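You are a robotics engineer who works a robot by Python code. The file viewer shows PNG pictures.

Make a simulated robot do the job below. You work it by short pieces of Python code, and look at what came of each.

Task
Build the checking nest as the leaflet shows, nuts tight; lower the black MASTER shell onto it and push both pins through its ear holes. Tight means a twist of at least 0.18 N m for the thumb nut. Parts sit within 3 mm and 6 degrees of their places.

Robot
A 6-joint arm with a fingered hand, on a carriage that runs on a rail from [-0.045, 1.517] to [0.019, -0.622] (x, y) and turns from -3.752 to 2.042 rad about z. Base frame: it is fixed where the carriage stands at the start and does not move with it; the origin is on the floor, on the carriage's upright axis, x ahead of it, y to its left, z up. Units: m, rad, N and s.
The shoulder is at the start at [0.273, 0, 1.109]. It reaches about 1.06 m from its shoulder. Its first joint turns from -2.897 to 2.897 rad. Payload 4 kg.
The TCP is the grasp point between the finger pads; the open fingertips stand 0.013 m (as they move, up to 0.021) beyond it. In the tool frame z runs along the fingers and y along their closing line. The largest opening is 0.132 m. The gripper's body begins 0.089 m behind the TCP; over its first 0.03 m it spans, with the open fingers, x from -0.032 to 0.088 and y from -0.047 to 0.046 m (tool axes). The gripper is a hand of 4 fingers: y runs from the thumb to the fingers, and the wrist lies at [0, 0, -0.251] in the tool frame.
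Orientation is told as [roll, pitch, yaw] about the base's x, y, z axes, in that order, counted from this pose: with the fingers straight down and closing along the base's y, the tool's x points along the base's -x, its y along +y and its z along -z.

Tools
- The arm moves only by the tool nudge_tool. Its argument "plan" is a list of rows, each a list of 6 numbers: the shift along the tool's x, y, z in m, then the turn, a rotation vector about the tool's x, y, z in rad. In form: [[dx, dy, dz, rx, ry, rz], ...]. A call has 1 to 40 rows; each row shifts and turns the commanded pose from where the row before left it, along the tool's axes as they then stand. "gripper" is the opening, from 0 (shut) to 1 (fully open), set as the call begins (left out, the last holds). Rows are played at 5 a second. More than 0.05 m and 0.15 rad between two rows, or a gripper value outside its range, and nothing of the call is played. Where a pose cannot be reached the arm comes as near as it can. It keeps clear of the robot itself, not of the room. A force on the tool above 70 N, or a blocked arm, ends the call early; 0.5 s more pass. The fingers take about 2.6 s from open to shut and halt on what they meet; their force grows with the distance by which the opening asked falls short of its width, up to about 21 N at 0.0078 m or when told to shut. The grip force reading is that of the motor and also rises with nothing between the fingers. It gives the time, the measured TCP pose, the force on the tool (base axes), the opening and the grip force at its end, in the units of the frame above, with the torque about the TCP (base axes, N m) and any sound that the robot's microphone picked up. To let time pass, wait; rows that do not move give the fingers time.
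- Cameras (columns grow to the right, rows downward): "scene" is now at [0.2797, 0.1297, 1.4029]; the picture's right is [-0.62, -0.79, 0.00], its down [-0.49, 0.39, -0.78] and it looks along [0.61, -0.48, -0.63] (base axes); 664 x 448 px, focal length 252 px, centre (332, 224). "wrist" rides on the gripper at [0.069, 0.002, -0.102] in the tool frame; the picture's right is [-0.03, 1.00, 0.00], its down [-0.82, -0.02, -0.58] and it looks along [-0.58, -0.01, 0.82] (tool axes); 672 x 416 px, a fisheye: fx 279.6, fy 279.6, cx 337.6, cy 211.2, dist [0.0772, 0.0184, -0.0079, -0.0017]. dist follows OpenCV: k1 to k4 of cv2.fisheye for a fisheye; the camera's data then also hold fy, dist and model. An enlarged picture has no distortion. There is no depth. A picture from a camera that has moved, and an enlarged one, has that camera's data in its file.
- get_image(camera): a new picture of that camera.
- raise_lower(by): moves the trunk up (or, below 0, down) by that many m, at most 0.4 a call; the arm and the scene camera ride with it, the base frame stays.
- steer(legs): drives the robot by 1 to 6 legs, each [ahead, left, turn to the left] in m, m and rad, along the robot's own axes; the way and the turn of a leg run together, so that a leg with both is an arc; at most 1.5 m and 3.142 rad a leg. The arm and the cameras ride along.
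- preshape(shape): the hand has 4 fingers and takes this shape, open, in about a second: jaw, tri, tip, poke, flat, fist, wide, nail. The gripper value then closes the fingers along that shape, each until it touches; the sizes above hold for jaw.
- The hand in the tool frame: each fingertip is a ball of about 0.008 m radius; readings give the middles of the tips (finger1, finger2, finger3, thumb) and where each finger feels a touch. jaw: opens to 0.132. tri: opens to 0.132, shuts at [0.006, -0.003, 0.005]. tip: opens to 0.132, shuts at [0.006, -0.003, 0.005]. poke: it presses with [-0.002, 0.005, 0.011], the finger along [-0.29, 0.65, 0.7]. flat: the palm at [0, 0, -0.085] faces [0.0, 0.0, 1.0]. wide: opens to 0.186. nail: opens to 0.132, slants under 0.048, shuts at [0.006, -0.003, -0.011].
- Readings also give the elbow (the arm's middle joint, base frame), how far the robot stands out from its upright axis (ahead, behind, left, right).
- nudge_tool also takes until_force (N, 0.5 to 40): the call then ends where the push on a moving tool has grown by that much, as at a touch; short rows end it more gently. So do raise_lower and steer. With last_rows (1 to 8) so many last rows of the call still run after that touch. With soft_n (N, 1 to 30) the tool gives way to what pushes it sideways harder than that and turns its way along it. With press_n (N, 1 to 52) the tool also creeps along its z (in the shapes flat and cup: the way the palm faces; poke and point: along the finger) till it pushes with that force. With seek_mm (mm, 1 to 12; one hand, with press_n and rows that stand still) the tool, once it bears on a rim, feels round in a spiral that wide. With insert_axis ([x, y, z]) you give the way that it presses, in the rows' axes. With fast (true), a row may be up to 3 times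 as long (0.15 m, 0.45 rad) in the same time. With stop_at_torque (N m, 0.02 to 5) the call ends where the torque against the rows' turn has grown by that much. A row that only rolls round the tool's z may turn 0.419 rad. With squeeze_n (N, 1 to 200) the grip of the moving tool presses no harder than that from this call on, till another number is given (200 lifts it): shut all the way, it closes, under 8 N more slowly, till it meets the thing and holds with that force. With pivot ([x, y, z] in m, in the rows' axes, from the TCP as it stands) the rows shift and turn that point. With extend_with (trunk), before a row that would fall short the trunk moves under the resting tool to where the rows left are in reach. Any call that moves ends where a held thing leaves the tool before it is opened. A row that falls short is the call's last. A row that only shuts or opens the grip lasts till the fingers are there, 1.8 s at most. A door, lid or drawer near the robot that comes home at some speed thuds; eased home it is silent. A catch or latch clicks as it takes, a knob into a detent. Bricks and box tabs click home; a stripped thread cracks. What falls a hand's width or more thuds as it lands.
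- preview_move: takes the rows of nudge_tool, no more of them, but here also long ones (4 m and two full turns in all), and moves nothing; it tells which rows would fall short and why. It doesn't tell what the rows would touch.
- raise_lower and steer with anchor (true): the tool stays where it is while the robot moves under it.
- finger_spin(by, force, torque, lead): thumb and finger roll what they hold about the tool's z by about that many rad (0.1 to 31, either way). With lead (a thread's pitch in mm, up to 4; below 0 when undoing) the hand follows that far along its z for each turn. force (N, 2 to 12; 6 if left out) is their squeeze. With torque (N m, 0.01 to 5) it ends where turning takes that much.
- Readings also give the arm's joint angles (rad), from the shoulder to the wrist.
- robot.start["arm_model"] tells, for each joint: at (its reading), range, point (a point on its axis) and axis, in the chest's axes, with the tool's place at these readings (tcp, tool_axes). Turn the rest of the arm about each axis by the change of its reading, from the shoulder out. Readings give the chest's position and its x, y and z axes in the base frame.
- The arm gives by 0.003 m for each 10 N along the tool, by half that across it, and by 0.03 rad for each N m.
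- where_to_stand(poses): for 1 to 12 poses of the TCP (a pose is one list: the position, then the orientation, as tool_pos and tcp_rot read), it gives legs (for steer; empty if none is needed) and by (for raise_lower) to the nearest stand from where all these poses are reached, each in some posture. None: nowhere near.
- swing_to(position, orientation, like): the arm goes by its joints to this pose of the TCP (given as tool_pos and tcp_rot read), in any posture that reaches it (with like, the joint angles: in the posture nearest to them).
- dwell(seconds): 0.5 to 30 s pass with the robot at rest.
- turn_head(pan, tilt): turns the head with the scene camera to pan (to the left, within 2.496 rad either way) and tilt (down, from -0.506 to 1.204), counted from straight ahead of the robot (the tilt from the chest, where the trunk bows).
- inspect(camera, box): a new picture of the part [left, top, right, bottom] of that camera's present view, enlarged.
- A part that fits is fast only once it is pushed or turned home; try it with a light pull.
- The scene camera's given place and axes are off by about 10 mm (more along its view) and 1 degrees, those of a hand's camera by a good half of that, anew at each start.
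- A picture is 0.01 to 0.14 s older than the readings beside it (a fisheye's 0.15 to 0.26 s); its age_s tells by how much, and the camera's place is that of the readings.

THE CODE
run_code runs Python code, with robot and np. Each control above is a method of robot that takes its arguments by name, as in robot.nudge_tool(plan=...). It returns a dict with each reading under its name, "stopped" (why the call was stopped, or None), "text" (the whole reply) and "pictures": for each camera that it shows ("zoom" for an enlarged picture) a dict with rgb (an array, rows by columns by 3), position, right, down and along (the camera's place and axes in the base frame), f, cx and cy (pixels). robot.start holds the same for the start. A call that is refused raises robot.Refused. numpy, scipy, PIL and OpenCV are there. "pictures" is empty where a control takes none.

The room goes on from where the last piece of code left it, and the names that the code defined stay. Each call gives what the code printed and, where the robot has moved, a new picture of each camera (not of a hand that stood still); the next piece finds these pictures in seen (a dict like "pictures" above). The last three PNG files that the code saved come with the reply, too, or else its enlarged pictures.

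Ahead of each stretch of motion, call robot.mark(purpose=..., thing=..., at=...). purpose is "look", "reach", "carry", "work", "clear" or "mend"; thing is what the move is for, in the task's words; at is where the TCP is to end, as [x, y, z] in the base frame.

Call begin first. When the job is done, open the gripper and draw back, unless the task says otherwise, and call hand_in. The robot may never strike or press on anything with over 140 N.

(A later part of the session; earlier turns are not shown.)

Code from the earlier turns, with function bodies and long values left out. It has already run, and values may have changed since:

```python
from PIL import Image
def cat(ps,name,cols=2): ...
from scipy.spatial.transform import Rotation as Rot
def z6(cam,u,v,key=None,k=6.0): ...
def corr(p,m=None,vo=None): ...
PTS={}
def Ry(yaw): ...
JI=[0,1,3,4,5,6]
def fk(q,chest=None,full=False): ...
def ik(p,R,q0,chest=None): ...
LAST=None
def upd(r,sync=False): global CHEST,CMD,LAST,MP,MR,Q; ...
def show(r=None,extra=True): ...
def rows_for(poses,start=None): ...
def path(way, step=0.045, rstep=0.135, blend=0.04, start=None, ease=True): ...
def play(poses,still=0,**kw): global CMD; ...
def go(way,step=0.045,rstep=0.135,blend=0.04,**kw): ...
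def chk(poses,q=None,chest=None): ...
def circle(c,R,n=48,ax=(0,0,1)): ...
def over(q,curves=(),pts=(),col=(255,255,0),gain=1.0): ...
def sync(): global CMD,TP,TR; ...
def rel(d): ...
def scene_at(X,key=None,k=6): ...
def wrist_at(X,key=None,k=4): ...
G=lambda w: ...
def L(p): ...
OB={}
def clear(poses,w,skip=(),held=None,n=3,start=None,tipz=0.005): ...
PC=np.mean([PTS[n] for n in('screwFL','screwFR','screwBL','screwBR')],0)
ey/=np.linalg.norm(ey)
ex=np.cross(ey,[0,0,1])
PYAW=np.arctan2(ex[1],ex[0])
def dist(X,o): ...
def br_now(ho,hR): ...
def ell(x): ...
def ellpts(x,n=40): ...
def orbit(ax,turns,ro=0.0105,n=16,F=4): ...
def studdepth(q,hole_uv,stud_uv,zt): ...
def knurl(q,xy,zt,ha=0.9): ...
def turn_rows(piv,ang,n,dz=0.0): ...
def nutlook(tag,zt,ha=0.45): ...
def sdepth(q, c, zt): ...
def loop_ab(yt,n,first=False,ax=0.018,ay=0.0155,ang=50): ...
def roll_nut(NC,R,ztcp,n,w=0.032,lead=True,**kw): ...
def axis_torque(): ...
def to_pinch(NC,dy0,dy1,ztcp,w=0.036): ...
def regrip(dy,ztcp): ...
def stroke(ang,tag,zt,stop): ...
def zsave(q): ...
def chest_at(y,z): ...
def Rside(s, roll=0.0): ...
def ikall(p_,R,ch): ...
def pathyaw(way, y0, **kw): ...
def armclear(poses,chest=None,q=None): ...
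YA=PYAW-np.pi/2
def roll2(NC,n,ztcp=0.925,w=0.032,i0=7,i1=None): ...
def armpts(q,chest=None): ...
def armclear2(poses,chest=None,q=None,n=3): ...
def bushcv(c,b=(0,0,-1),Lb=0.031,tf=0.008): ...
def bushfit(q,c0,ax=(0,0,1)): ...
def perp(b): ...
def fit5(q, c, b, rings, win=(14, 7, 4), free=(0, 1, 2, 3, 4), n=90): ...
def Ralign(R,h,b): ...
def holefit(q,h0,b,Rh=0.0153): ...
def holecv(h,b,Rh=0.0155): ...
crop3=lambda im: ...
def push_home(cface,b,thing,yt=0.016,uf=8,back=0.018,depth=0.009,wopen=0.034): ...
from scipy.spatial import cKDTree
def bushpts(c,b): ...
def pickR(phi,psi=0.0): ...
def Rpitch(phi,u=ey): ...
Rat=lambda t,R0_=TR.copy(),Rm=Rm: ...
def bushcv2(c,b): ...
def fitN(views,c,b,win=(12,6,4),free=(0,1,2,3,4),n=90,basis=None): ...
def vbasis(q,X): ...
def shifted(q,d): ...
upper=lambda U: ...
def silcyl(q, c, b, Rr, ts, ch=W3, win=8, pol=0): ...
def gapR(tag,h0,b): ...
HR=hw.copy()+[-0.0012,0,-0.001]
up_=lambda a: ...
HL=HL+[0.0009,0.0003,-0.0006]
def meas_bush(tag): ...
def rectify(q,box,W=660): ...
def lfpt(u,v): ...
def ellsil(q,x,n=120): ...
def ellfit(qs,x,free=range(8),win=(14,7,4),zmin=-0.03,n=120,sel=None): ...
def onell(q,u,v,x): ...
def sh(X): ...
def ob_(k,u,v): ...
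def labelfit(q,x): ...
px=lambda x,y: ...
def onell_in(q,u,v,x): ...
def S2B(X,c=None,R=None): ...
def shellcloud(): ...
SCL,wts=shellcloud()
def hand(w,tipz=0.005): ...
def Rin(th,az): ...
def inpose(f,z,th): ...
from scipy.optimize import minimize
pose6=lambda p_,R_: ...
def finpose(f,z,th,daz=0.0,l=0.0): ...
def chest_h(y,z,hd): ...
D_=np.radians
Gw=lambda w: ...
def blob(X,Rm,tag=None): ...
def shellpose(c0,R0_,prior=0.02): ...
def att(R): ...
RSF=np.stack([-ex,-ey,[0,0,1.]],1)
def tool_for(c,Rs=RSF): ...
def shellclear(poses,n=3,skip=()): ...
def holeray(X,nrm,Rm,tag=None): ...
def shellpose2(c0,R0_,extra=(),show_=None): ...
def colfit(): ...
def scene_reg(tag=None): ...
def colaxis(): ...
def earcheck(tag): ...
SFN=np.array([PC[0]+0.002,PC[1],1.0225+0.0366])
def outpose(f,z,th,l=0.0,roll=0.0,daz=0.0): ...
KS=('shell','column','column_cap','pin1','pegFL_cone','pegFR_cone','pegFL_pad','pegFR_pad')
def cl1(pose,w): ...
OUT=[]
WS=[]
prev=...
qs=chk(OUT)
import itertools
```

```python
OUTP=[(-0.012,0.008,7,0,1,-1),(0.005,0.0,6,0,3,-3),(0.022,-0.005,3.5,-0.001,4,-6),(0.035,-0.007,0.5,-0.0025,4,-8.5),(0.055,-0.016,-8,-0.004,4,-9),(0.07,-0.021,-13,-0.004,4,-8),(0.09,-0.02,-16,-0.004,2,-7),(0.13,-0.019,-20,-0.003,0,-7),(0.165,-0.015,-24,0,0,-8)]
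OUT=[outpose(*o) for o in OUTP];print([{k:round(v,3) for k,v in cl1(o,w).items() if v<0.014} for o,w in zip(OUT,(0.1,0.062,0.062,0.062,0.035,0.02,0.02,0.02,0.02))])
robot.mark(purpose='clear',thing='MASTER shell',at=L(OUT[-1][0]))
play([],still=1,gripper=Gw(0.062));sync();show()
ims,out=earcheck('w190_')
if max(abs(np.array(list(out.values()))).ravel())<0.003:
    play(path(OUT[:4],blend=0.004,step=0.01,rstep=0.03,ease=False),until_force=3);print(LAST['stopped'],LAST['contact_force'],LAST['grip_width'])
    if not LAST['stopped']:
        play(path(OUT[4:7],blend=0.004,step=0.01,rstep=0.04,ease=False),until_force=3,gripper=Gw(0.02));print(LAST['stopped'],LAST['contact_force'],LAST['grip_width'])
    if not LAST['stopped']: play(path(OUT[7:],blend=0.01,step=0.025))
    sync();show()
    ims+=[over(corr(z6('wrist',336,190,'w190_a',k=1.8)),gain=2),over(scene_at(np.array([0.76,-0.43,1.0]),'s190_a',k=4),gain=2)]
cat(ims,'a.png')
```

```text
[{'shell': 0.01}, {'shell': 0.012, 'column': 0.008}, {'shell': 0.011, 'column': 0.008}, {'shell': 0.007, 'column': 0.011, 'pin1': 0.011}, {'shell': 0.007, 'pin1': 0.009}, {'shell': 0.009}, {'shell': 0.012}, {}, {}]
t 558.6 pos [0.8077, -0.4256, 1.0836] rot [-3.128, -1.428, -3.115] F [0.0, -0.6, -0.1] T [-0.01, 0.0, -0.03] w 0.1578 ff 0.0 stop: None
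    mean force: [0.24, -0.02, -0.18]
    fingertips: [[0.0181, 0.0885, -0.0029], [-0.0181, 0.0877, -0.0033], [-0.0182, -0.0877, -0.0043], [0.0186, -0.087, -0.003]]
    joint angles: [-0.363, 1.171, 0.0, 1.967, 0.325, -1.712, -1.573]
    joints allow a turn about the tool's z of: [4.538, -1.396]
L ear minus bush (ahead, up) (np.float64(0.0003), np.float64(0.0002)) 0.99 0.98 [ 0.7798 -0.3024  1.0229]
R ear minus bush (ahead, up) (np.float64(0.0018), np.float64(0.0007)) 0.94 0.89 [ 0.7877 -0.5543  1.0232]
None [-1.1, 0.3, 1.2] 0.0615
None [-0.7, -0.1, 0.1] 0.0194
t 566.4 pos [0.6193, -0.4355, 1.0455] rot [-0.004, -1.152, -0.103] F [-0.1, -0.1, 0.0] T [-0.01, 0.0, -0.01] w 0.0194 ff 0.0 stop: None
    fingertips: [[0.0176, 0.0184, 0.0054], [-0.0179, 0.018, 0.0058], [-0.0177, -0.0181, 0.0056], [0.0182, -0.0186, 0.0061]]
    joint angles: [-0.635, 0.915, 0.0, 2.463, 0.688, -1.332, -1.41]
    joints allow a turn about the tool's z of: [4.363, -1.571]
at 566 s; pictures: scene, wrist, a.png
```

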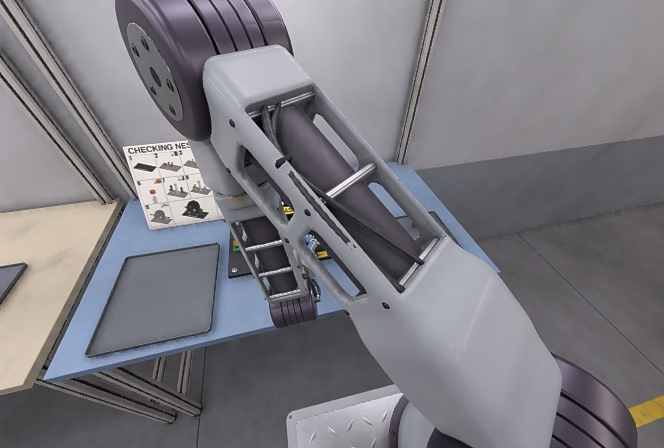

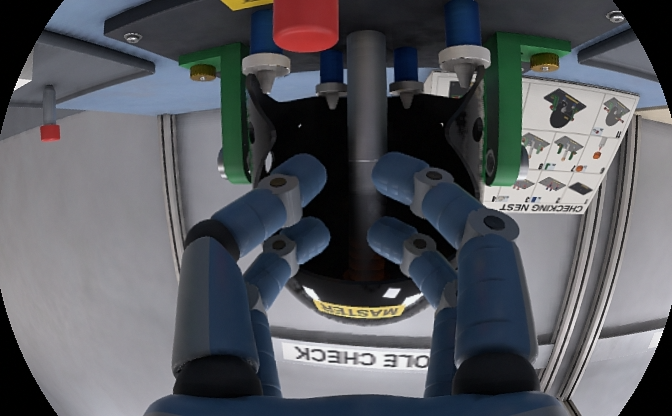

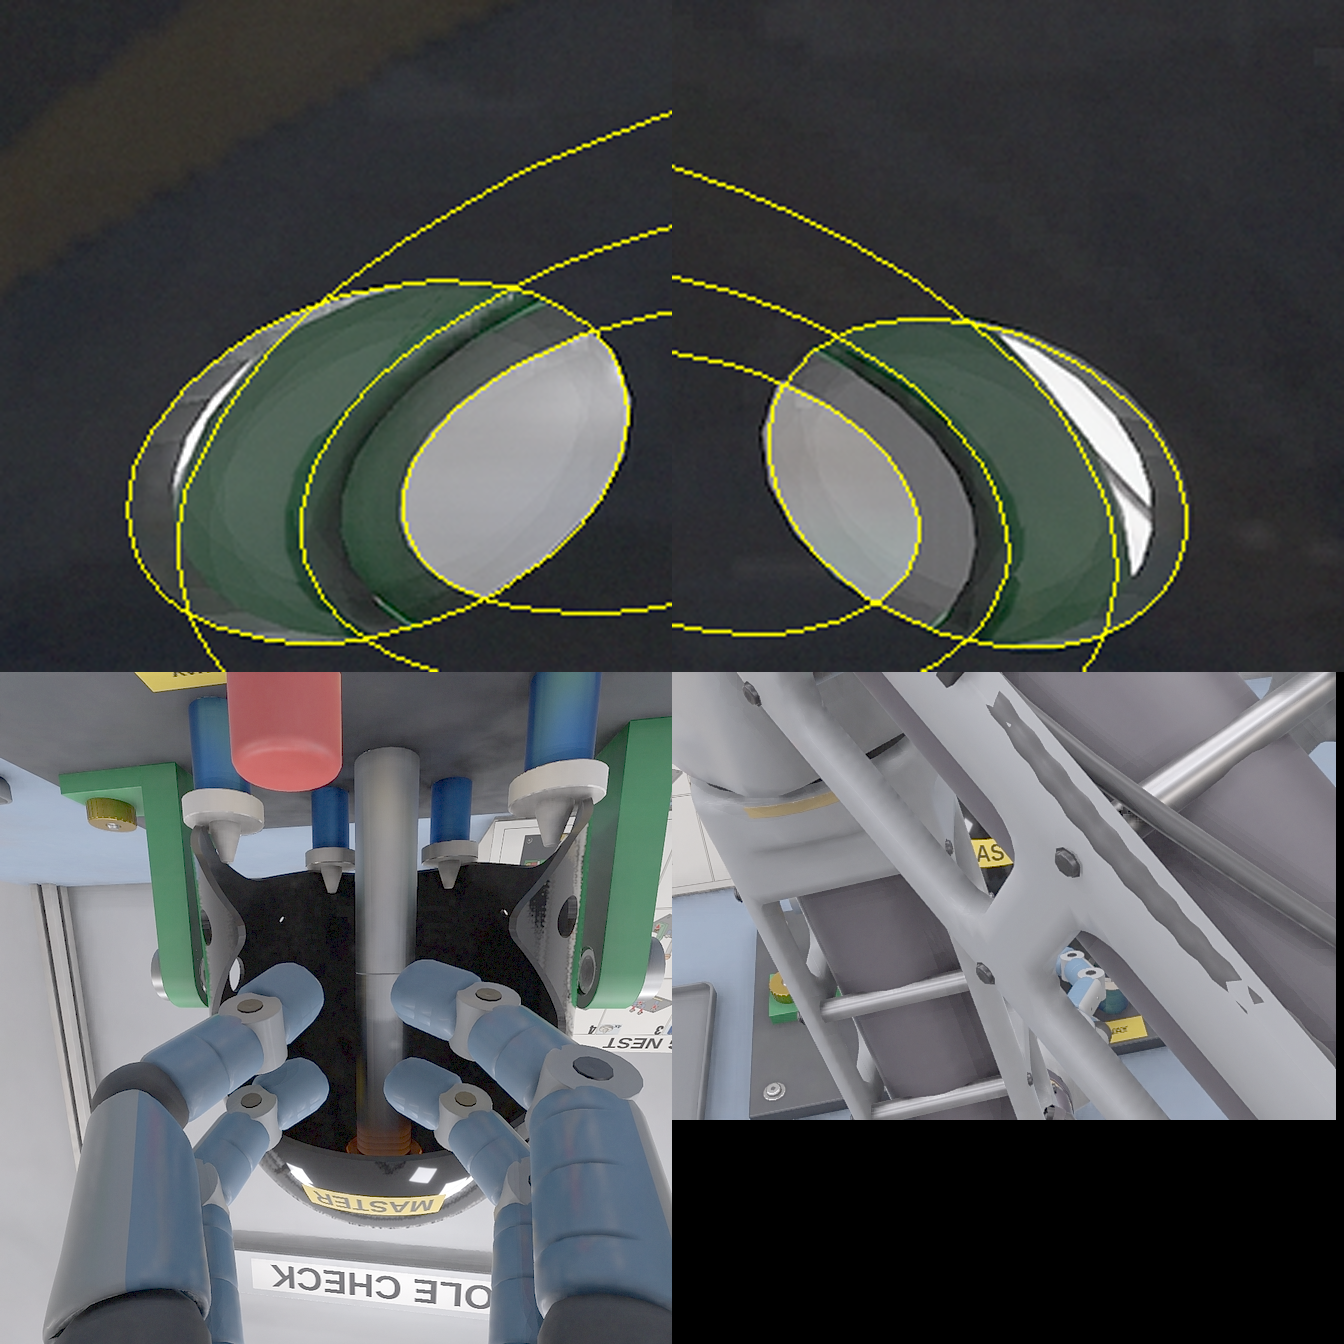

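```python
sync();P2=np.array([0.7525,-0.8883,0.966]);P1=np.array([0.620,-0.454,0.961]);print(PTS['pin1'],PTS['pin2'])
T6=Rot.from_rotvec([0,-D_(6),0]).as_matrix();Rg2=Ry(YA)@T6
for t in(0.095,0.06,0.025): print('R',t,[s_ for s_ in ikall(HR-ey*t,Rside(1)@T6,CHEST) if s_[4]>0])
for y in(-0.35,-0.3,-0.25,-0.2):
    print('L',y,[[s_ for s_ in ikall(HL+ey*t,Rside(-1)@T6,chest_at(y,1.293)) if s_[4]>0] for t in(0.095,0.025)],[s_ for s_ in ikall(P1,Ry(0.0)@T6,chest_at(y,1.293)) if s_[4]>0])
def smoothJ5(ps,q0=None):
    qs=chk(ps,q0);q2=qs.copy()
    # re-solve with a straight-through wrist near the crossing
    q=Q.copy();out=[]
    for p_,R_ in ps:
        W=p_-R_[:,2]*0.251;cands=[ik(p_,R_,[q[0],q[1],0,q[3],0.0,s_,q[6]+q[4]*np.cos(q[5])]) for s_ in(-0.6,0.6)];cands=[c for c in cands if c[1]<1e-3];qq=min(cands,key=lambda c:abs(c[0][4]))[0].copy()
        w=np.clip((abs(qq[5])-0.3)/0.45,0,1)
        if w<1:
            j57=qq[6]+qq[4]*np.cos(qq[5]);j6=np.arctan(np.tan(qq[5])*np.cos(qq[4]));j5=qq[4]*w;qq[5]=w*qq[5]+(1-w)*j6;qq[4]=j5;qq[6]=j57-j5*np.cos(qq[5])
        q=qq;out.append(qq)
    return np.array(out)
way=[([0.605,-0.50,1.06],Rin(D_(-30),D_(2))),([0.60,-0.62,1.07],Rin(D_(-52),D_(-3))),([0.64,-0.76,1.07],Rin(D_(-78),D_(-18))),([0.725,-0.86,1.06],Ry(-1.2)),(P2+[0,0,0.07],Rg2)]
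ps=path(way,blend=0.04,step=0.04,rstep=0.11);q2=smoothJ5(ps);print(q2[:,JI].round(2));ps2=[fk(q_) for q_ in q2]
print(clear(ps2,0.02,n=4),armclear2(ps2));CMD=list(fk(Q));print(robot.preview_move(plan=rows_for(ps2))['text'].split('\n')[0]);sync()
Image.fromarray(np.zeros((8,8,3),np.uint8)).save('a.png')
```

```text
[ 0.6196 -0.4526  0.9602] [ 0.7519 -0.8877  0.9656]
R 0.095 [[0.46, 1.54, 0.75, 1.16, 1.86, -0.81]]
R 0.06 [[0.42, 1.49, 0.87, 1.17, 1.8, -0.86]]
R 0.025 [[0.37, 1.45, 0.97, 1.19, 1.75, -0.91]]
L -0.35 [[[-0.6, 1.57, 0.67, -1.11, 1.93, -2.35]], [[-0.51, 1.46, 0.95, -1.13, 1.81, -2.23]]] [[0.23, 0.78, 2.13, 0.18, 0.13, -1.99]]
L -0.3 [[[-0.54, 1.48, 0.88, -1.12, 1.84, -2.26]], [[-0.45, 1.41, 1.08, -1.17, 1.74, -2.17]]] [[0.34, 0.79, 2.09, 0.21, 0.17, -2.11]]
L -0.25 [[[-0.47, 1.43, 1.03, -1.15, 1.76, -2.19]], [[-0.38, 1.37, 1.18, -1.22, 1.68, -2.13]]] [[0.43, 0.81, 2.03, 0.2, 0.22, -2.2]]
L -0.2 [[[-0.41, 1.38, 1.14, -1.2, 1.7, -2.14]], [[-0.31, 1.34, 1.25, -1.28, 1.62, -2.1]]] [[0.52, 0.83, 1.95, 0.19, 0.27, -2.27]]
n 23 worst 0.0268 qmin [-0.5603  0.4959  1.3904 -0.8233 -1.3386 -1.6458] qmax [ 0.4217  0.9337  2.5656  0.5723  0.7847 -0.3459]
Traceback (most recent call last):
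  File "code203", line 19, in <module>
    ps=path(way,blend=0.04,step=0.04,rstep=0.11);q2=smoothJ5(ps);print(q2[:,JI].round(2));ps2=[fk(q_) for q_ in q2]
                                                    ~~~~~~~~^^^^
  File "code203", line 12, in smoothJ5
    W=p_-R_[:,2]*0.251;cands=[ik(p_,R_,[q[0],q[1],0,q[3],0.0,s_,q[6]+q[4]*np.cos(q[5])]) for s_ in(-0.6,0.6)];cands=[c for c in cands if c[1]<1e-3];qq=min(cands,key=lambda c:abs(c[0][4]))[0].copy()
                                                                                                                                                       ~~~^^^^^^^^^^^^^^^^^^^^^^^^^^^^^^^^^
ValueError: min() iterable argument is empty
at 566 s; pictures: none, as the robot has not moved
```

```python
way=[([0.608,-0.47,1.055],Rin(D_(-50),D_(0))),([0.605,-0.55,1.06],Rin(D_(-86),D_(0))),([0.63,-0.70,1.06],Ry(-0.35)),([0.725,-0.86,1.055],Ry(-1.25)),(P2+[0,0,0.07],Rg2)]
ps=path(way,blend=0.035,step=0.04,rstep=0.115);q2=smoothJ5(ps);print(q2[:,JI].round(2));ps2=[fk(q_) for q_ in q2]
print(clear(ps2,0.02,n=4),armclear2(ps2));CMD=list(fk(Q));print(robot.preview_move(plan=rows_for(ps2))['text'].split('\n')[0]);sync()
Image.fromarray(np.zeros((8,8,3),np.uint8)).save('a.png')
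```

```text
n 25 worst 0.0542 qmin [-0.6062  0.5141  1.3904 -0.1351 -1.2523 -3.002 ] qmax [ 0.4212  0.9337  2.5134  1.5799  0.7797 -0.3459]
[[-0.61  0.86  2.48  0.65 -1.25 -1.44]
 [-0.55  0.78  2.51  0.57 -1.11 -1.48]
 [-0.49  0.71  2.51  0.51 -0.94 -1.53]
 [-0.43  0.64  2.51  0.45 -0.77 -1.57]
 [-0.37  0.58  2.48  0.26 -0.57 -1.5 ]
 [-0.3   0.54  2.44  0.09 -0.37 -1.39]
 [-0.25  0.52  2.39  0.   -0.19 -1.35]
 [-0.2   0.51  2.32  0.   -0.01 -1.39]
 [-0.15  0.52  2.25 -0.    0.16 -1.42]
 [-0.1   0.54  2.18 -0.    0.32 -1.46]
 [-0.01  0.56  2.13 -0.    0.4  -1.46]
 [ 0.07  0.57  2.1  -0.    0.44 -1.45]
 [ 0.15  0.6   2.05  0.    0.48 -1.44]
 [ 0.22  0.62  1.99  0.    0.53 -1.4 ]
 [ 0.25  0.65  1.93  0.    0.56 -1.33]
 [ 0.28  0.67  1.88  0.    0.59 -1.24]
 [ 0.31  0.7   1.82  0.    0.62 -1.16]
 [ 0.34  0.73  1.76  0.    0.65 -1.08]
 [ 0.36  0.76  1.69  0.    0.69 -0.99]
 [ 0.39  0.79  1.63  0.    0.72 -0.9 ]
 [ 0.41  0.83  1.55 -0.    0.76 -0.81]
 [ 0.42  0.86  1.49 -0.02  0.78 -0.7 ]
 [ 0.42  0.89  1.45 -0.06  0.78 -0.56]
 [ 0.41  0.92  1.41 -0.11  0.77 -0.41]
 [ 0.41  0.93  1.39 -0.14  0.78 -0.35]]
[('shell', 0.036), ('pin2', 0.052), ('pin1', 0.056), ('brR', 0.115)] [('shell', 0.12), ('column_cap', 0.17), ('column', 0.18)]
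every row is in reach
at 566 s; pictures: scene, wrist, a.png
```

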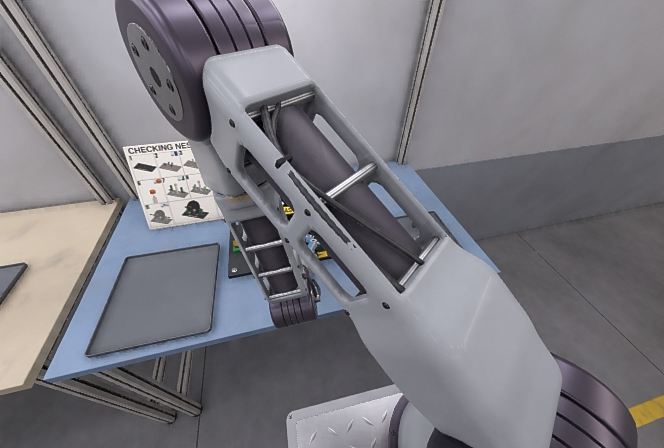

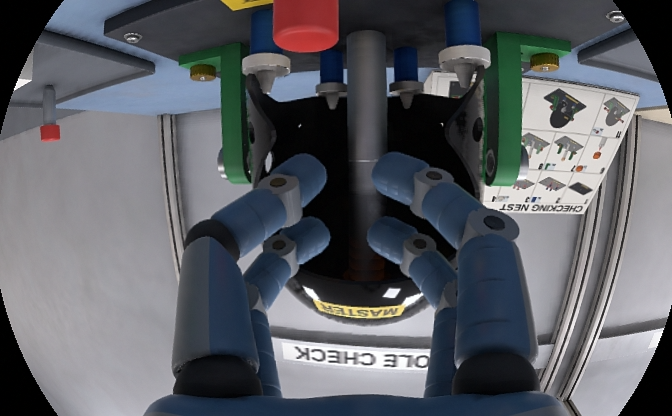

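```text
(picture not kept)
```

```python
CMD=list(fk(Q));rw=np.array(rows_for(ps2));print(np.linalg.norm(rw[:,:3],axis=1).max(),np.linalg.norm(rw[:,3:],axis=1).max())
if np.linalg.norm(rw[:,3:],axis=1).max()>0.148:
    qq=np.vstack([Q,q2]);t=np.linspace(0,len(q2),int(len(q2)*1.25)+1)[1:];ps2=[fk(np.array([np.interp(x,np.arange(len(qq)),qq[:,j]) for j in range(7)])) for x in t];rw=np.array(rows_for(ps2));print(np.linalg.norm(rw[:,3:],axis=1).max(),robot.preview_move(plan=rw.tolist())['text'].split('\n')[0])
robot.mark(purpose='reach',thing='pin 1',at=L(P2+[0,0,-0.002]))
play(ps2,gripper=Gw(0.11));print(LAST['stopped']);upd(robot.preshape(shape='tip'));sync();show()
RED=(1,-0.5,-0.5);DN=np.array([0,0,-1.])
q=wrist_at(P2+DN*0.03,'w193_a',k=5);s=scene_at(P2+DN*0.03,'s193_a',k=6)
def pincv(c,b): return [circle(c+b*0.0015,0.0147,ax=b),circle(c+b*0.021,0.0147,ax=b),circle(c+b*0.076,0.0098,ax=b),circle(c+b*0.081,0.006,ax=b)]
cat([over(q,pincv(P2,DN),gain=1.3),crop3(over(s,pincv(P2,DN),gain=1.3))],'a.png')
```

```text
0.04111403488109684 0.15627038344983318
0.12731668067138682 every row is in reach
None
t 573.8 pos [0.7507, -0.8879, 1.0362] rot [-0.002, -0.102, -1.54] F [0.2, 0.1, 0.3] T [0.02, -0.01, -0.02] w 0.1314 ff 0.3 stop: None
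    fingertips: [[0.0184, 0.0738, 0.0054], [-0.0175, 0.0726, 0.0055], [-0.0178, -0.0736, 0.0049], [0.0172, -0.0737, 0.0058]]
    joint angles: [0.414, 0.934, 0.0, 1.393, -0.133, 0.777, -0.351]
at 574 s; pictures: scene, wrist, a.png
```

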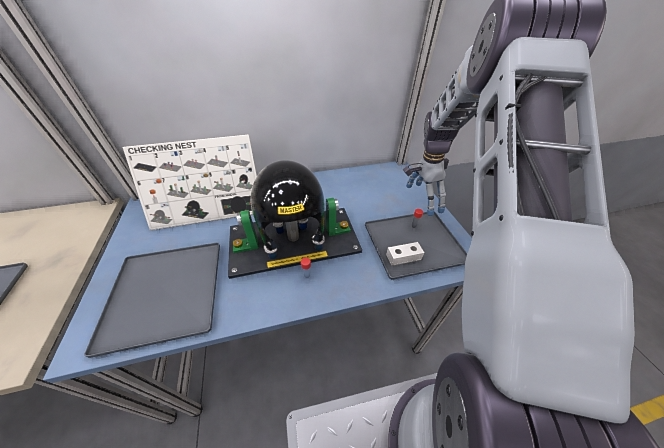

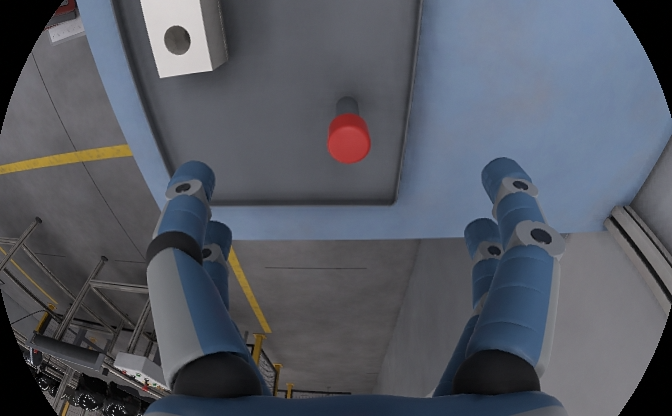

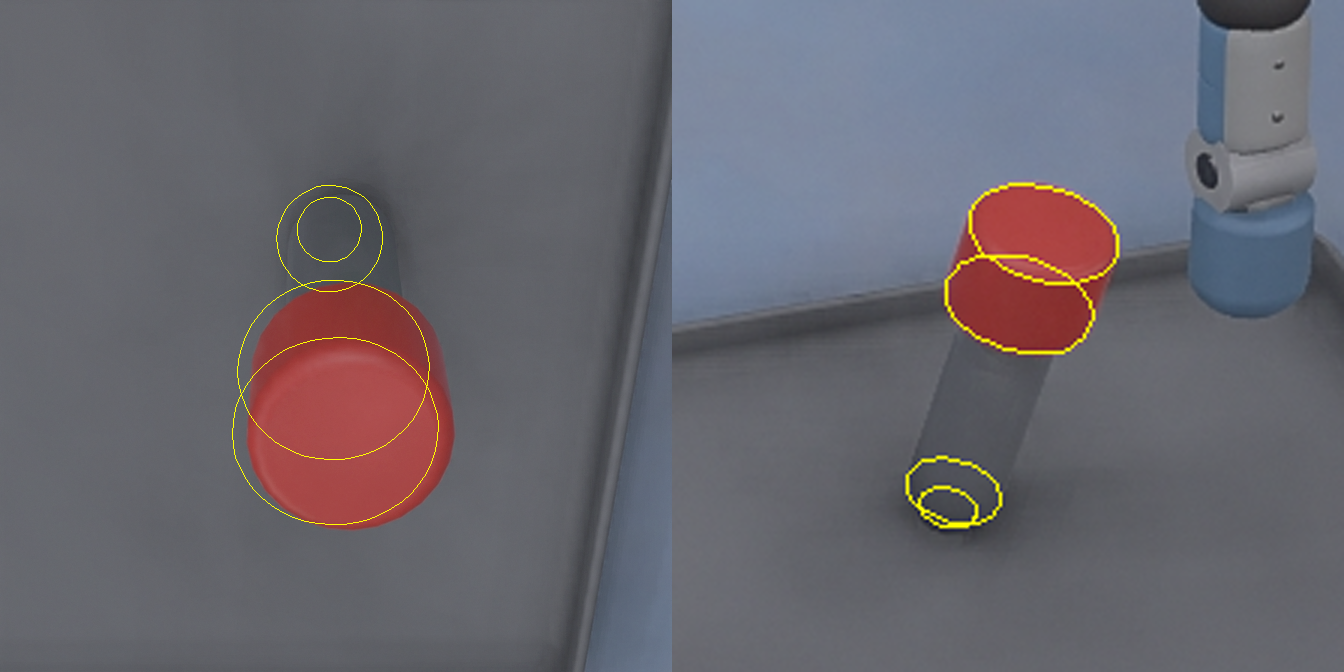

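```python
HEAD=[(0.0015,0.0147,RED,1,(80,180)),(0.021,0.0147,RED,1,(0,80))]
def pinfit(q,c,b,free=(0,1),win=(24,12,6,4),basis=None): return fitN([(q,HEAD,1)],c,b,win=win,free=free,basis=basis)
def grab_pin(Pt,Rg,tag,mid=None):
    tg=lambda c:c+DN*0.0078-Rg@[0,0,0.005]
    go([(tg(Pt)+[0,0,0.03],Rg)] if mid is None else mid+[(tg(Pt)+[0,0,0.03],Rg)],step=0.012,gripper=G(0.04));
    if LAST['grip_width']>0.07: play([],still=2)
    sync();q=wrist_at(Pt+DN*0.01,None,k=5);c,_,g=pinfit(q,Pt,DN);print('near',c-Pt,g,LAST['grip_width'])
    if g<0.5 or np.linalg.norm(c-Pt)>0.004: Image.fromarray(over(q,pincv(c,DN))).save('a.png');raise RuntimeError('pin not where expected')
    go([(tg(c),Rg)],step=0.015);sync();q=wrist_at(c+DN*0.01,tag+'_a',k=5);c,_,g=pinfit(q,c,DN);e=tg(c)-TP;print('off before closing',e,g,LAST['grip_width'])
    if g<0.5 or np.linalg.norm(e)>0.004: Image.fromarray(over(q,pincv(c,DN))).save('a.png');raise RuntimeError('not between the fingers')
    play([rel(e*[1,1,0.7])] if np.linalg.norm(e)>0.0009 else [],still=7 if np.linalg.norm(e)>0.0009 else 2,gripper=0,squeeze_n=17);sync();show()
    q2=wrist_at(c+DN*0.02,tag+'_b',k=4.5);s=scene_at(c+DN*0.03,None,k=6);return c,q2,s
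c,_,g=pinfit(q,P2,DN);print(c-P2,g);P2=c
c,q2,s=grab_pin(P2,Rg2,'w194')
cat([over(q2,pincv(c,DN),gain=1.3),crop3(over(s,pincv(c,DN),gain=1.3))],'a.png')
```

```text
[ 0.0022 -0.0005  0.    ] 0.9555555555555556
near [-0.0013  0.0007  0.    ] 0.7444444444444445 0.0595
off before closing [0.0011 0.0003 0.0009] 0.6777777777777778 0.0398
t 578.9 pos [0.7535, -0.8881, 0.9632] rot [-0.003, -0.113, -1.542] F [-0.1, -0.1, -0.7] T [0.01, -0.01, -0.01] w 0.004 ff 16.8 stop: None
    mean force: [0.22, 0.18, 0.27]
    fingertips: [[0.0182, 0.0066, 0.0046], [-0.0177, 0.0045, 0.0036], [-0.0175, -0.0072, 0.0034], [0.0204, -0.0037, 0.0031]]
    touch: [[0.0151, 0.0037, 0.006], [-0.0153, 0.0014, 0.0035], [-0.0138, -0.0045, 0.0039], [0.016, -0.0028, 0.0032]]
    joint angles: [0.408, 1.058, 0.0, 1.361, -0.161, 0.686, -0.316]
    joints allow a turn about the tool's z of: [3.316, -2.618]
at 579 s; pictures: scene, wrist, a.png
```

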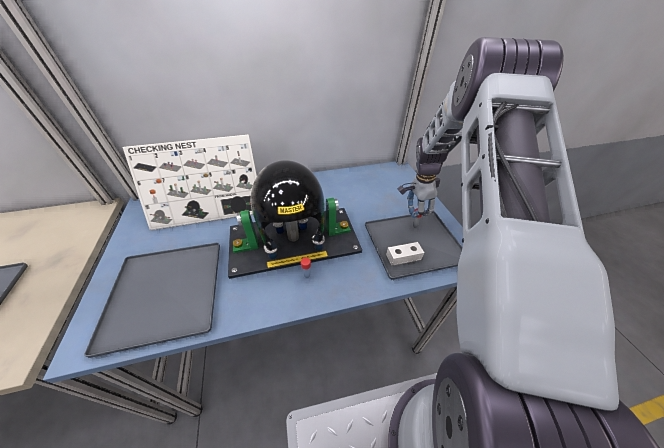

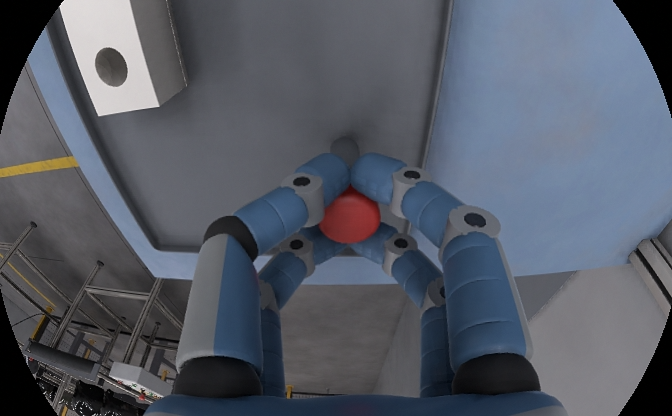

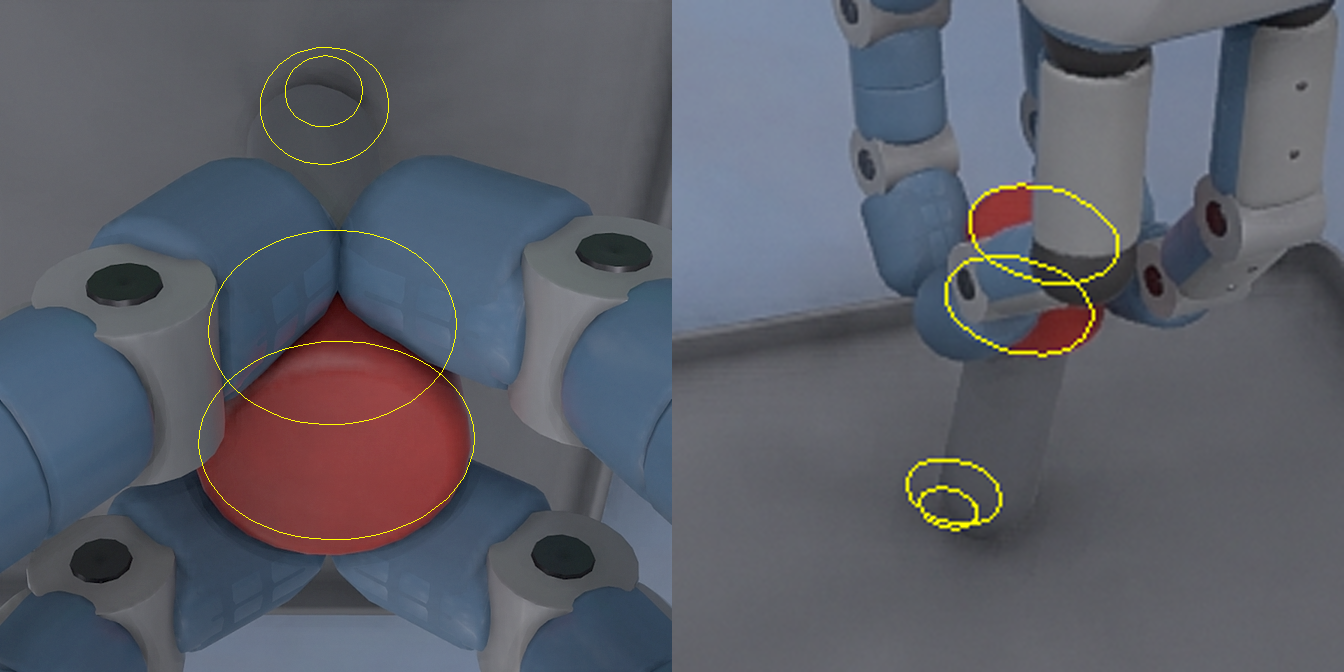

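```python
def pinaxis(tag,c0,b0,sig=None):
    # head from the hand camera, shaft from both cameras
    q=wrist_at(c0+b0*0.035,tag+'_w',k=4.5);s=scene_at(c0+b0*0.04,tag+'_s',k=6);return q,s
HP=TR.T@(c-TP)+[-0.001,-0.0003,0];HA=np.array([0.02,-0.02,1]);HA/=np.linalg.norm(HA);print(HP)
robot.mark(purpose='carry',thing='pin 1',at=L(HR-ey*0.026))
way=[(TP+[0,0,0.025],TR.copy()),([0.772,-0.83,1.015],Rpitch(D_(42)))]
ps=path(way,blend=0.015,step=0.03,rstep=0.11);held=np.array([[*(HP+HA*t),0.011] for t in(0.03,0.05,0.07)]);print(clear(ps[1:],0.004,skip=('pin2',),held=held));chk(ps)
play(ps);sync();show()
q,s=pinaxis('p195',TP+TR@HP,TR@HA);cv=pincv(TP+TR@HP,TR@HA)
cat([over(q,cv,gain=1.3),crop3(over(s,cv,gain=1.3))],'a.png')
```

```text
[-0.0007  0.0007 -0.0035]
[('table', 0.033), ('trayR', 0.058), ('block', 0.097)]
n 11 worst 0.0 qmin [ 0.4084  1.0238  0.7765 -0.1559  0.702  -0.807 ] qmax [ 0.5847  1.3502  1.3713  0.6531  1.5812 -0.3175]
t 581.6 pos [0.7713, -0.83, 1.0168] rot [0.007, 0.84, -1.534] F [0.1, 0.0, -0.6] T [-0.01, -0.03, 0.03] w 0.0027 ff 17.0 stop: None
    fingertips: [[0.0182, 0.0066, 0.0046], [-0.0177, 0.0045, 0.0036], [-0.0178, -0.0061, 0.0034], [0.0204, -0.0037, 0.0031]]
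    touch: [[0.0161, 0.0029, 0.0036], -, [-0.0147, -0.004, 0.0036], -]
    joint angles: [0.586, 1.353, 0.0, 0.77, 0.653, 1.587, -0.808]
    joints allow a turn about the tool's z of: [3.665, -2.094]
at 582 s; pictures: scene, wrist, a.png
```

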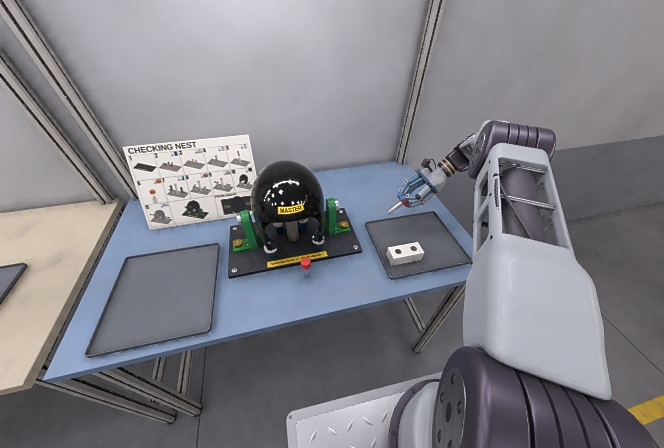

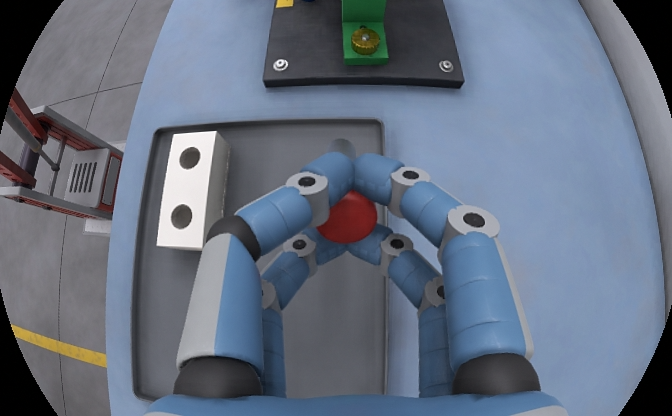

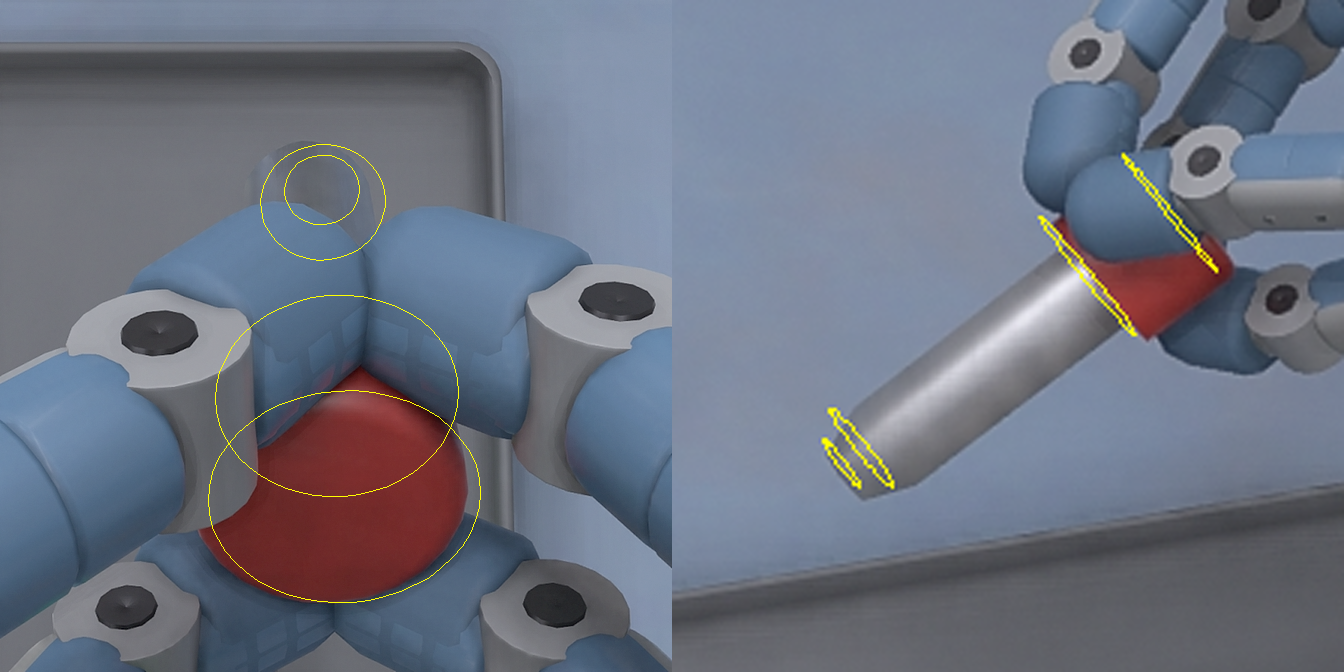

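```python
HP=np.array([-0.0007,-0.0006,-0.0035]);HA=np.array([0.015,-0.02,1]);HA/=np.linalg.norm(HA);LP=0.081
BRc=HR-ey*0.010+[0,0,-0.0008];Ri=Ralign(Rside(1),HA,ey);hov=BRc-ey*(0.012+LP)-Ri@HP
way=[(hov+[-0.004,-0.03,0.003],Ri@Rot.from_rotvec([0,-0.12,0]).as_matrix()),(hov,Ri)]
ps=path(way,blend=0.02,step=0.03,rstep=0.11);cl=clear(ps[1:],0.004,skip=('pin2',),held=held);OB.pop('pin2',None);print(cl,armclear2(ps));chk(ps)
if cl[0][1]>0.005:
    play(ps);sync();show()
    q=wrist_at(TP+TR@(HP+HA*0.07),'w196_a',k=5);s=scene_at(TP+TR@(HP+HA*0.065),'s196_a',k=6);cv=pincv(TP+TR@HP,TR@HA)+[circle(BRc,r,ax=ey) for r in(0.02,0.01206)]
    cat([over(q,gain=1.3),over(q,cv,gain=1.3),crop3(over(s,gain=1.3)),crop3(over(s,cv,gain=1.3))],'a.png')
```

```text
[('bush1', 0.019), ('brR', 0.022), ('shell', 0.061)] [('trayR', 0.078), ('table', 0.085), ('block', 0.136)]
n 8 worst 0.0 qmin [ 0.4715  1.3711  0.6872  0.6972  1.6188 -0.8042] qmax [ 0.5807  1.5974  0.7583  1.2306  1.9172 -0.7777]
t 583.6 pos [0.7913, -0.6778, 1.0235] rot [-0.008, 1.553, -1.571] F [0.7, -0.4, -0.3] T [-0.01, 0.02, -0.02] w 0.0032 ff 16.6 stop: None
    fingertips: [[0.0182, 0.0066, 0.0046], [-0.0177, 0.0045, 0.0036], [-0.0178, -0.0061, 0.0034], [0.0204, -0.0037, 0.0031]]
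    touch: [[0.016, 0.0035, 0.0036], -, [-0.0164, -0.0022, 0.0031], -]
    joint angles: [0.473, 1.593, 0.0, 0.695, 1.227, 1.915, -0.782]
    joints allow a turn about the tool's z of: [3.665, -2.094]
at 584 s; pictures: scene, wrist, a.png
```

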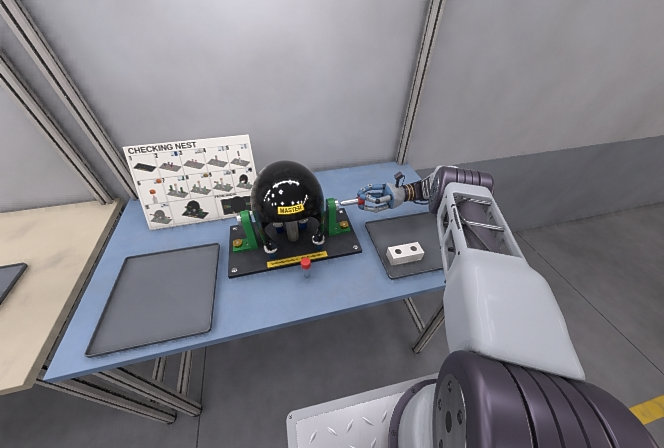

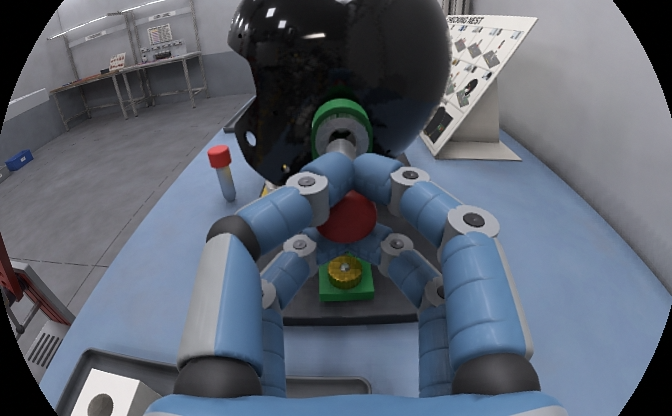

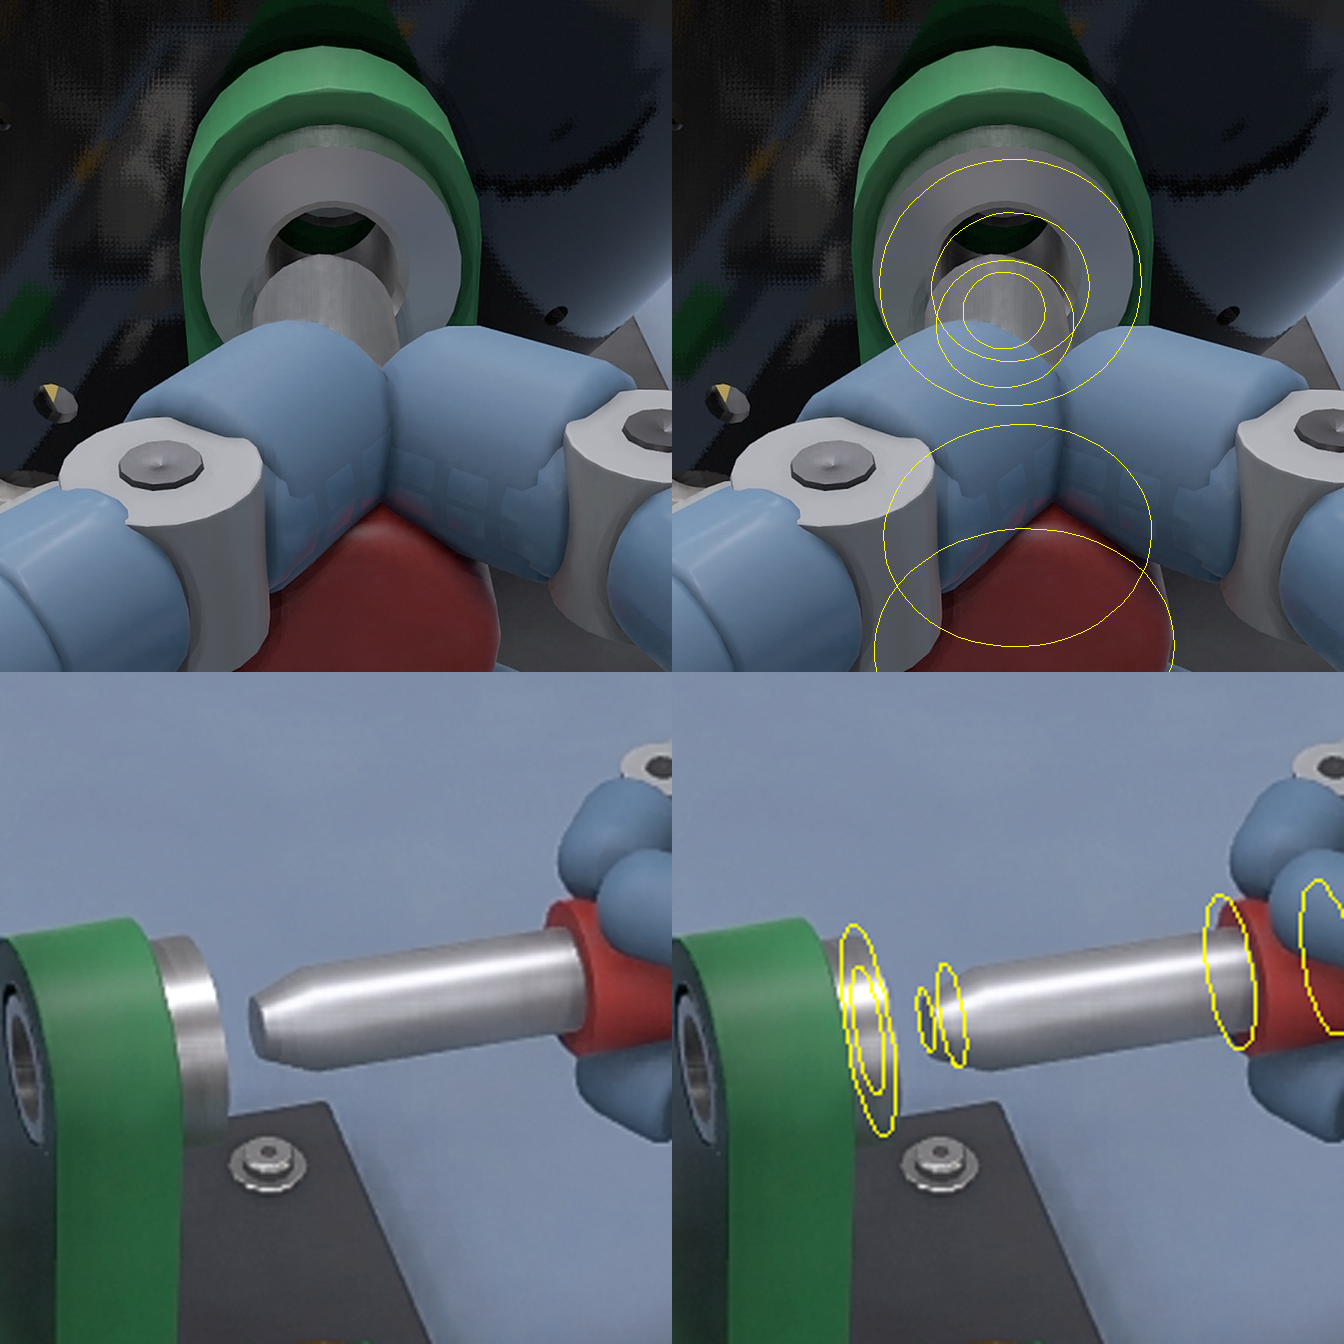

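```python
import inspect as _i
sync();print(TP,TR[:,2],BRc,ey)
tip=TP+TR@(HP+np.array(HA)/np.linalg.norm(HA)*LP);print('tip-BRc',tip-BRc,(tip-BRc)@ey)
gap=-(tip-BRc)@ey
p0=CMD[0].copy();R0=CMD[1].copy()
end=p0+ey*(gap+0.060)
robot.mark(purpose='work',thing='pin',at=[float(x) for x in end])
n=int(np.ceil((gap+0.062)/0.005))
ps=[(p0+ey*(gap+0.062)*(i+1)/n,R0) for i in range(n)]
play(ps,until_force=7);show();sync();print('moved',(TP-p0)@ey,'of',gap+0.060)
q=wrist_at(BRc,'w198',k=4);s=scene_at(BRc,'s198',k=6)
a=Image.fromarray(q['rgb']);b=Image.fromarray(s['rgb']);print(a.size,b.size)
im=Image.new('RGB',(a.width+b.width,max(a.height,b.height)));im.paste(a,(0,0));im.paste(b,(a.width,0));im.save('a.png')
```

```text
[ 0.7908 -0.6762  1.0245] [-0.0096  0.9998 -0.0158] [ 0.7888 -0.5878  1.0223] [-0.0292  0.9996  0.    ]
tip-BRc [-0.0009 -0.011   0.0015] -0.010921708314260831
t 587.0 pos [0.791, -0.6043, 1.0246] rot [-0.039, 1.552, -1.602] F [-1.0, -1.0, -2.6] T [-0.06, -0.01, 0.06] w 0.0032 ff 17.0 stop: None
    fingertips: [[0.0182, 0.0066, 0.0046], [-0.0177, 0.0045, 0.0036], [-0.0179, -0.0062, 0.0026], [0.0204, -0.0037, 0.0031]]
    touch: [-, -, [-0.0145, -0.0034, 0.0036], -]
    joint angles: [0.379, 1.496, 0.0, 0.93, 1.258, 1.808, -0.895]
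    joints allow a turn about the tool's z of: [3.84, -2.094]
moved 0.07153484648922342 of 0.07092170831426083
(672, 672) (664, 448)
at 587 s; pictures: scene, wrist, a.png
```

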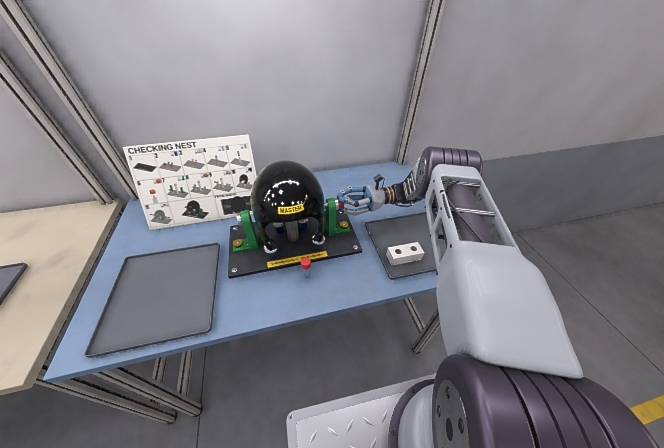

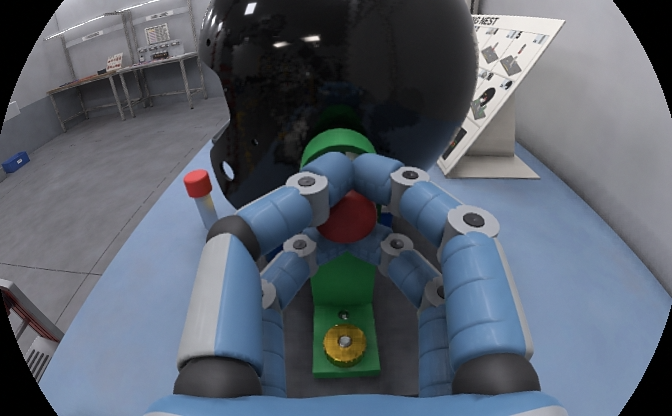

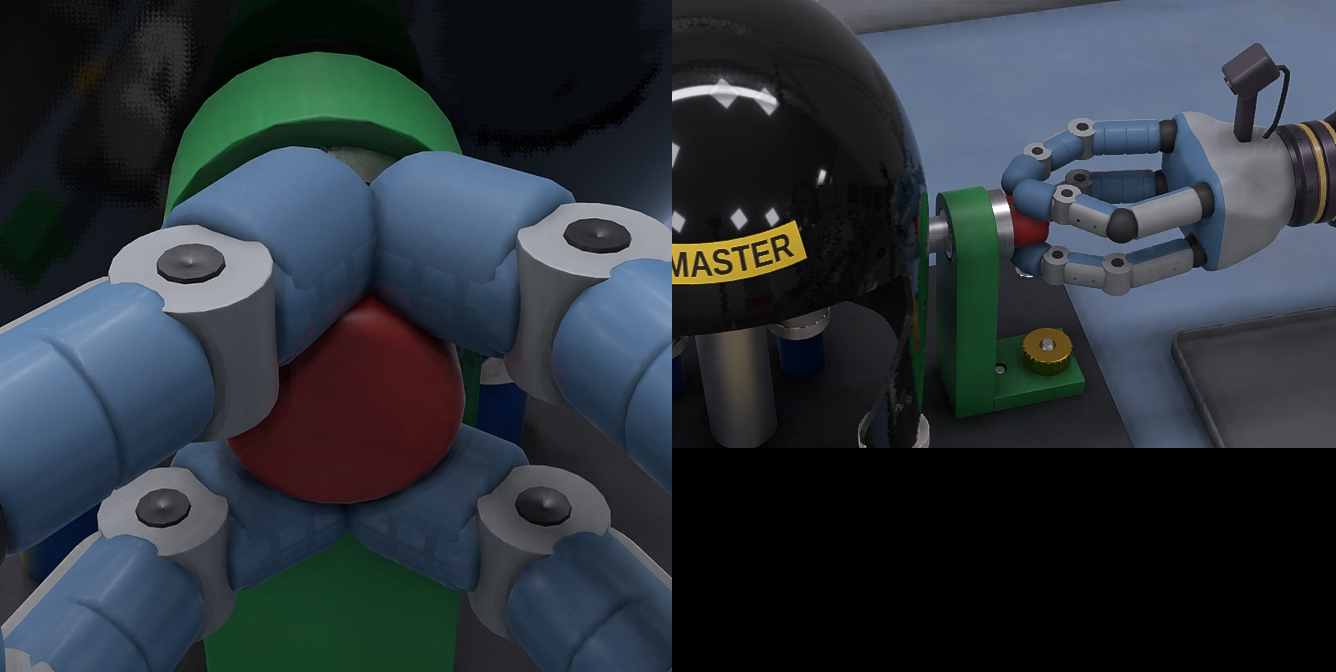

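```python
p1=CMD[0].copy();R0=CMD[1].copy()
robot.mark(purpose='work',thing='pin',at=[float(x) for x in p1+ey*0.002])
play([(p1+ey*0.0012*(i+1),R0) for i in range(4)],until_force=5);show();sync();print('moved',(TP-p0)@ey)
s=scene_at(BRc,'s199',k=10)
Image.fromarray(s['rgb']).resize((1328,896),Image.LANCZOS).save('a.png')
```

```text
t 588.4 pos [0.7909, -0.6042, 1.0243] rot [-0.017, 1.554, -1.576] F [0.8, -1.7, -1.7] T [-0.03, 0.0, 0.03] w 0.0032 ff 17.1 stop: stopped in row 4: the force on the tool changed by as much as was asked; the commanded pose now lies on the row's line, as far along as the tool got
    fingertips: [[0.0182, 0.0066, 0.0046], [-0.0177, 0.0045, 0.0036], [-0.0176, -0.0058, 0.0041], [0.0204, -0.0037, 0.0031]]
    touch: [[0.0159, 0.0026, 0.0037], -, [-0.0154, -0.0029, 0.0045], -]
    joint angles: [0.38, 1.496, 0.0, 0.932, 1.258, 1.808, -0.897]
    joints allow a turn about the tool's z of: [3.84, -2.094]
    stopped in row 4: the force on the tool changed by as much as was asked; the commanded pose now lies on the row's line, as far along as the tool got
moved 0.07163972271041885
at 588 s; pictures: scene, wrist, a.png
```

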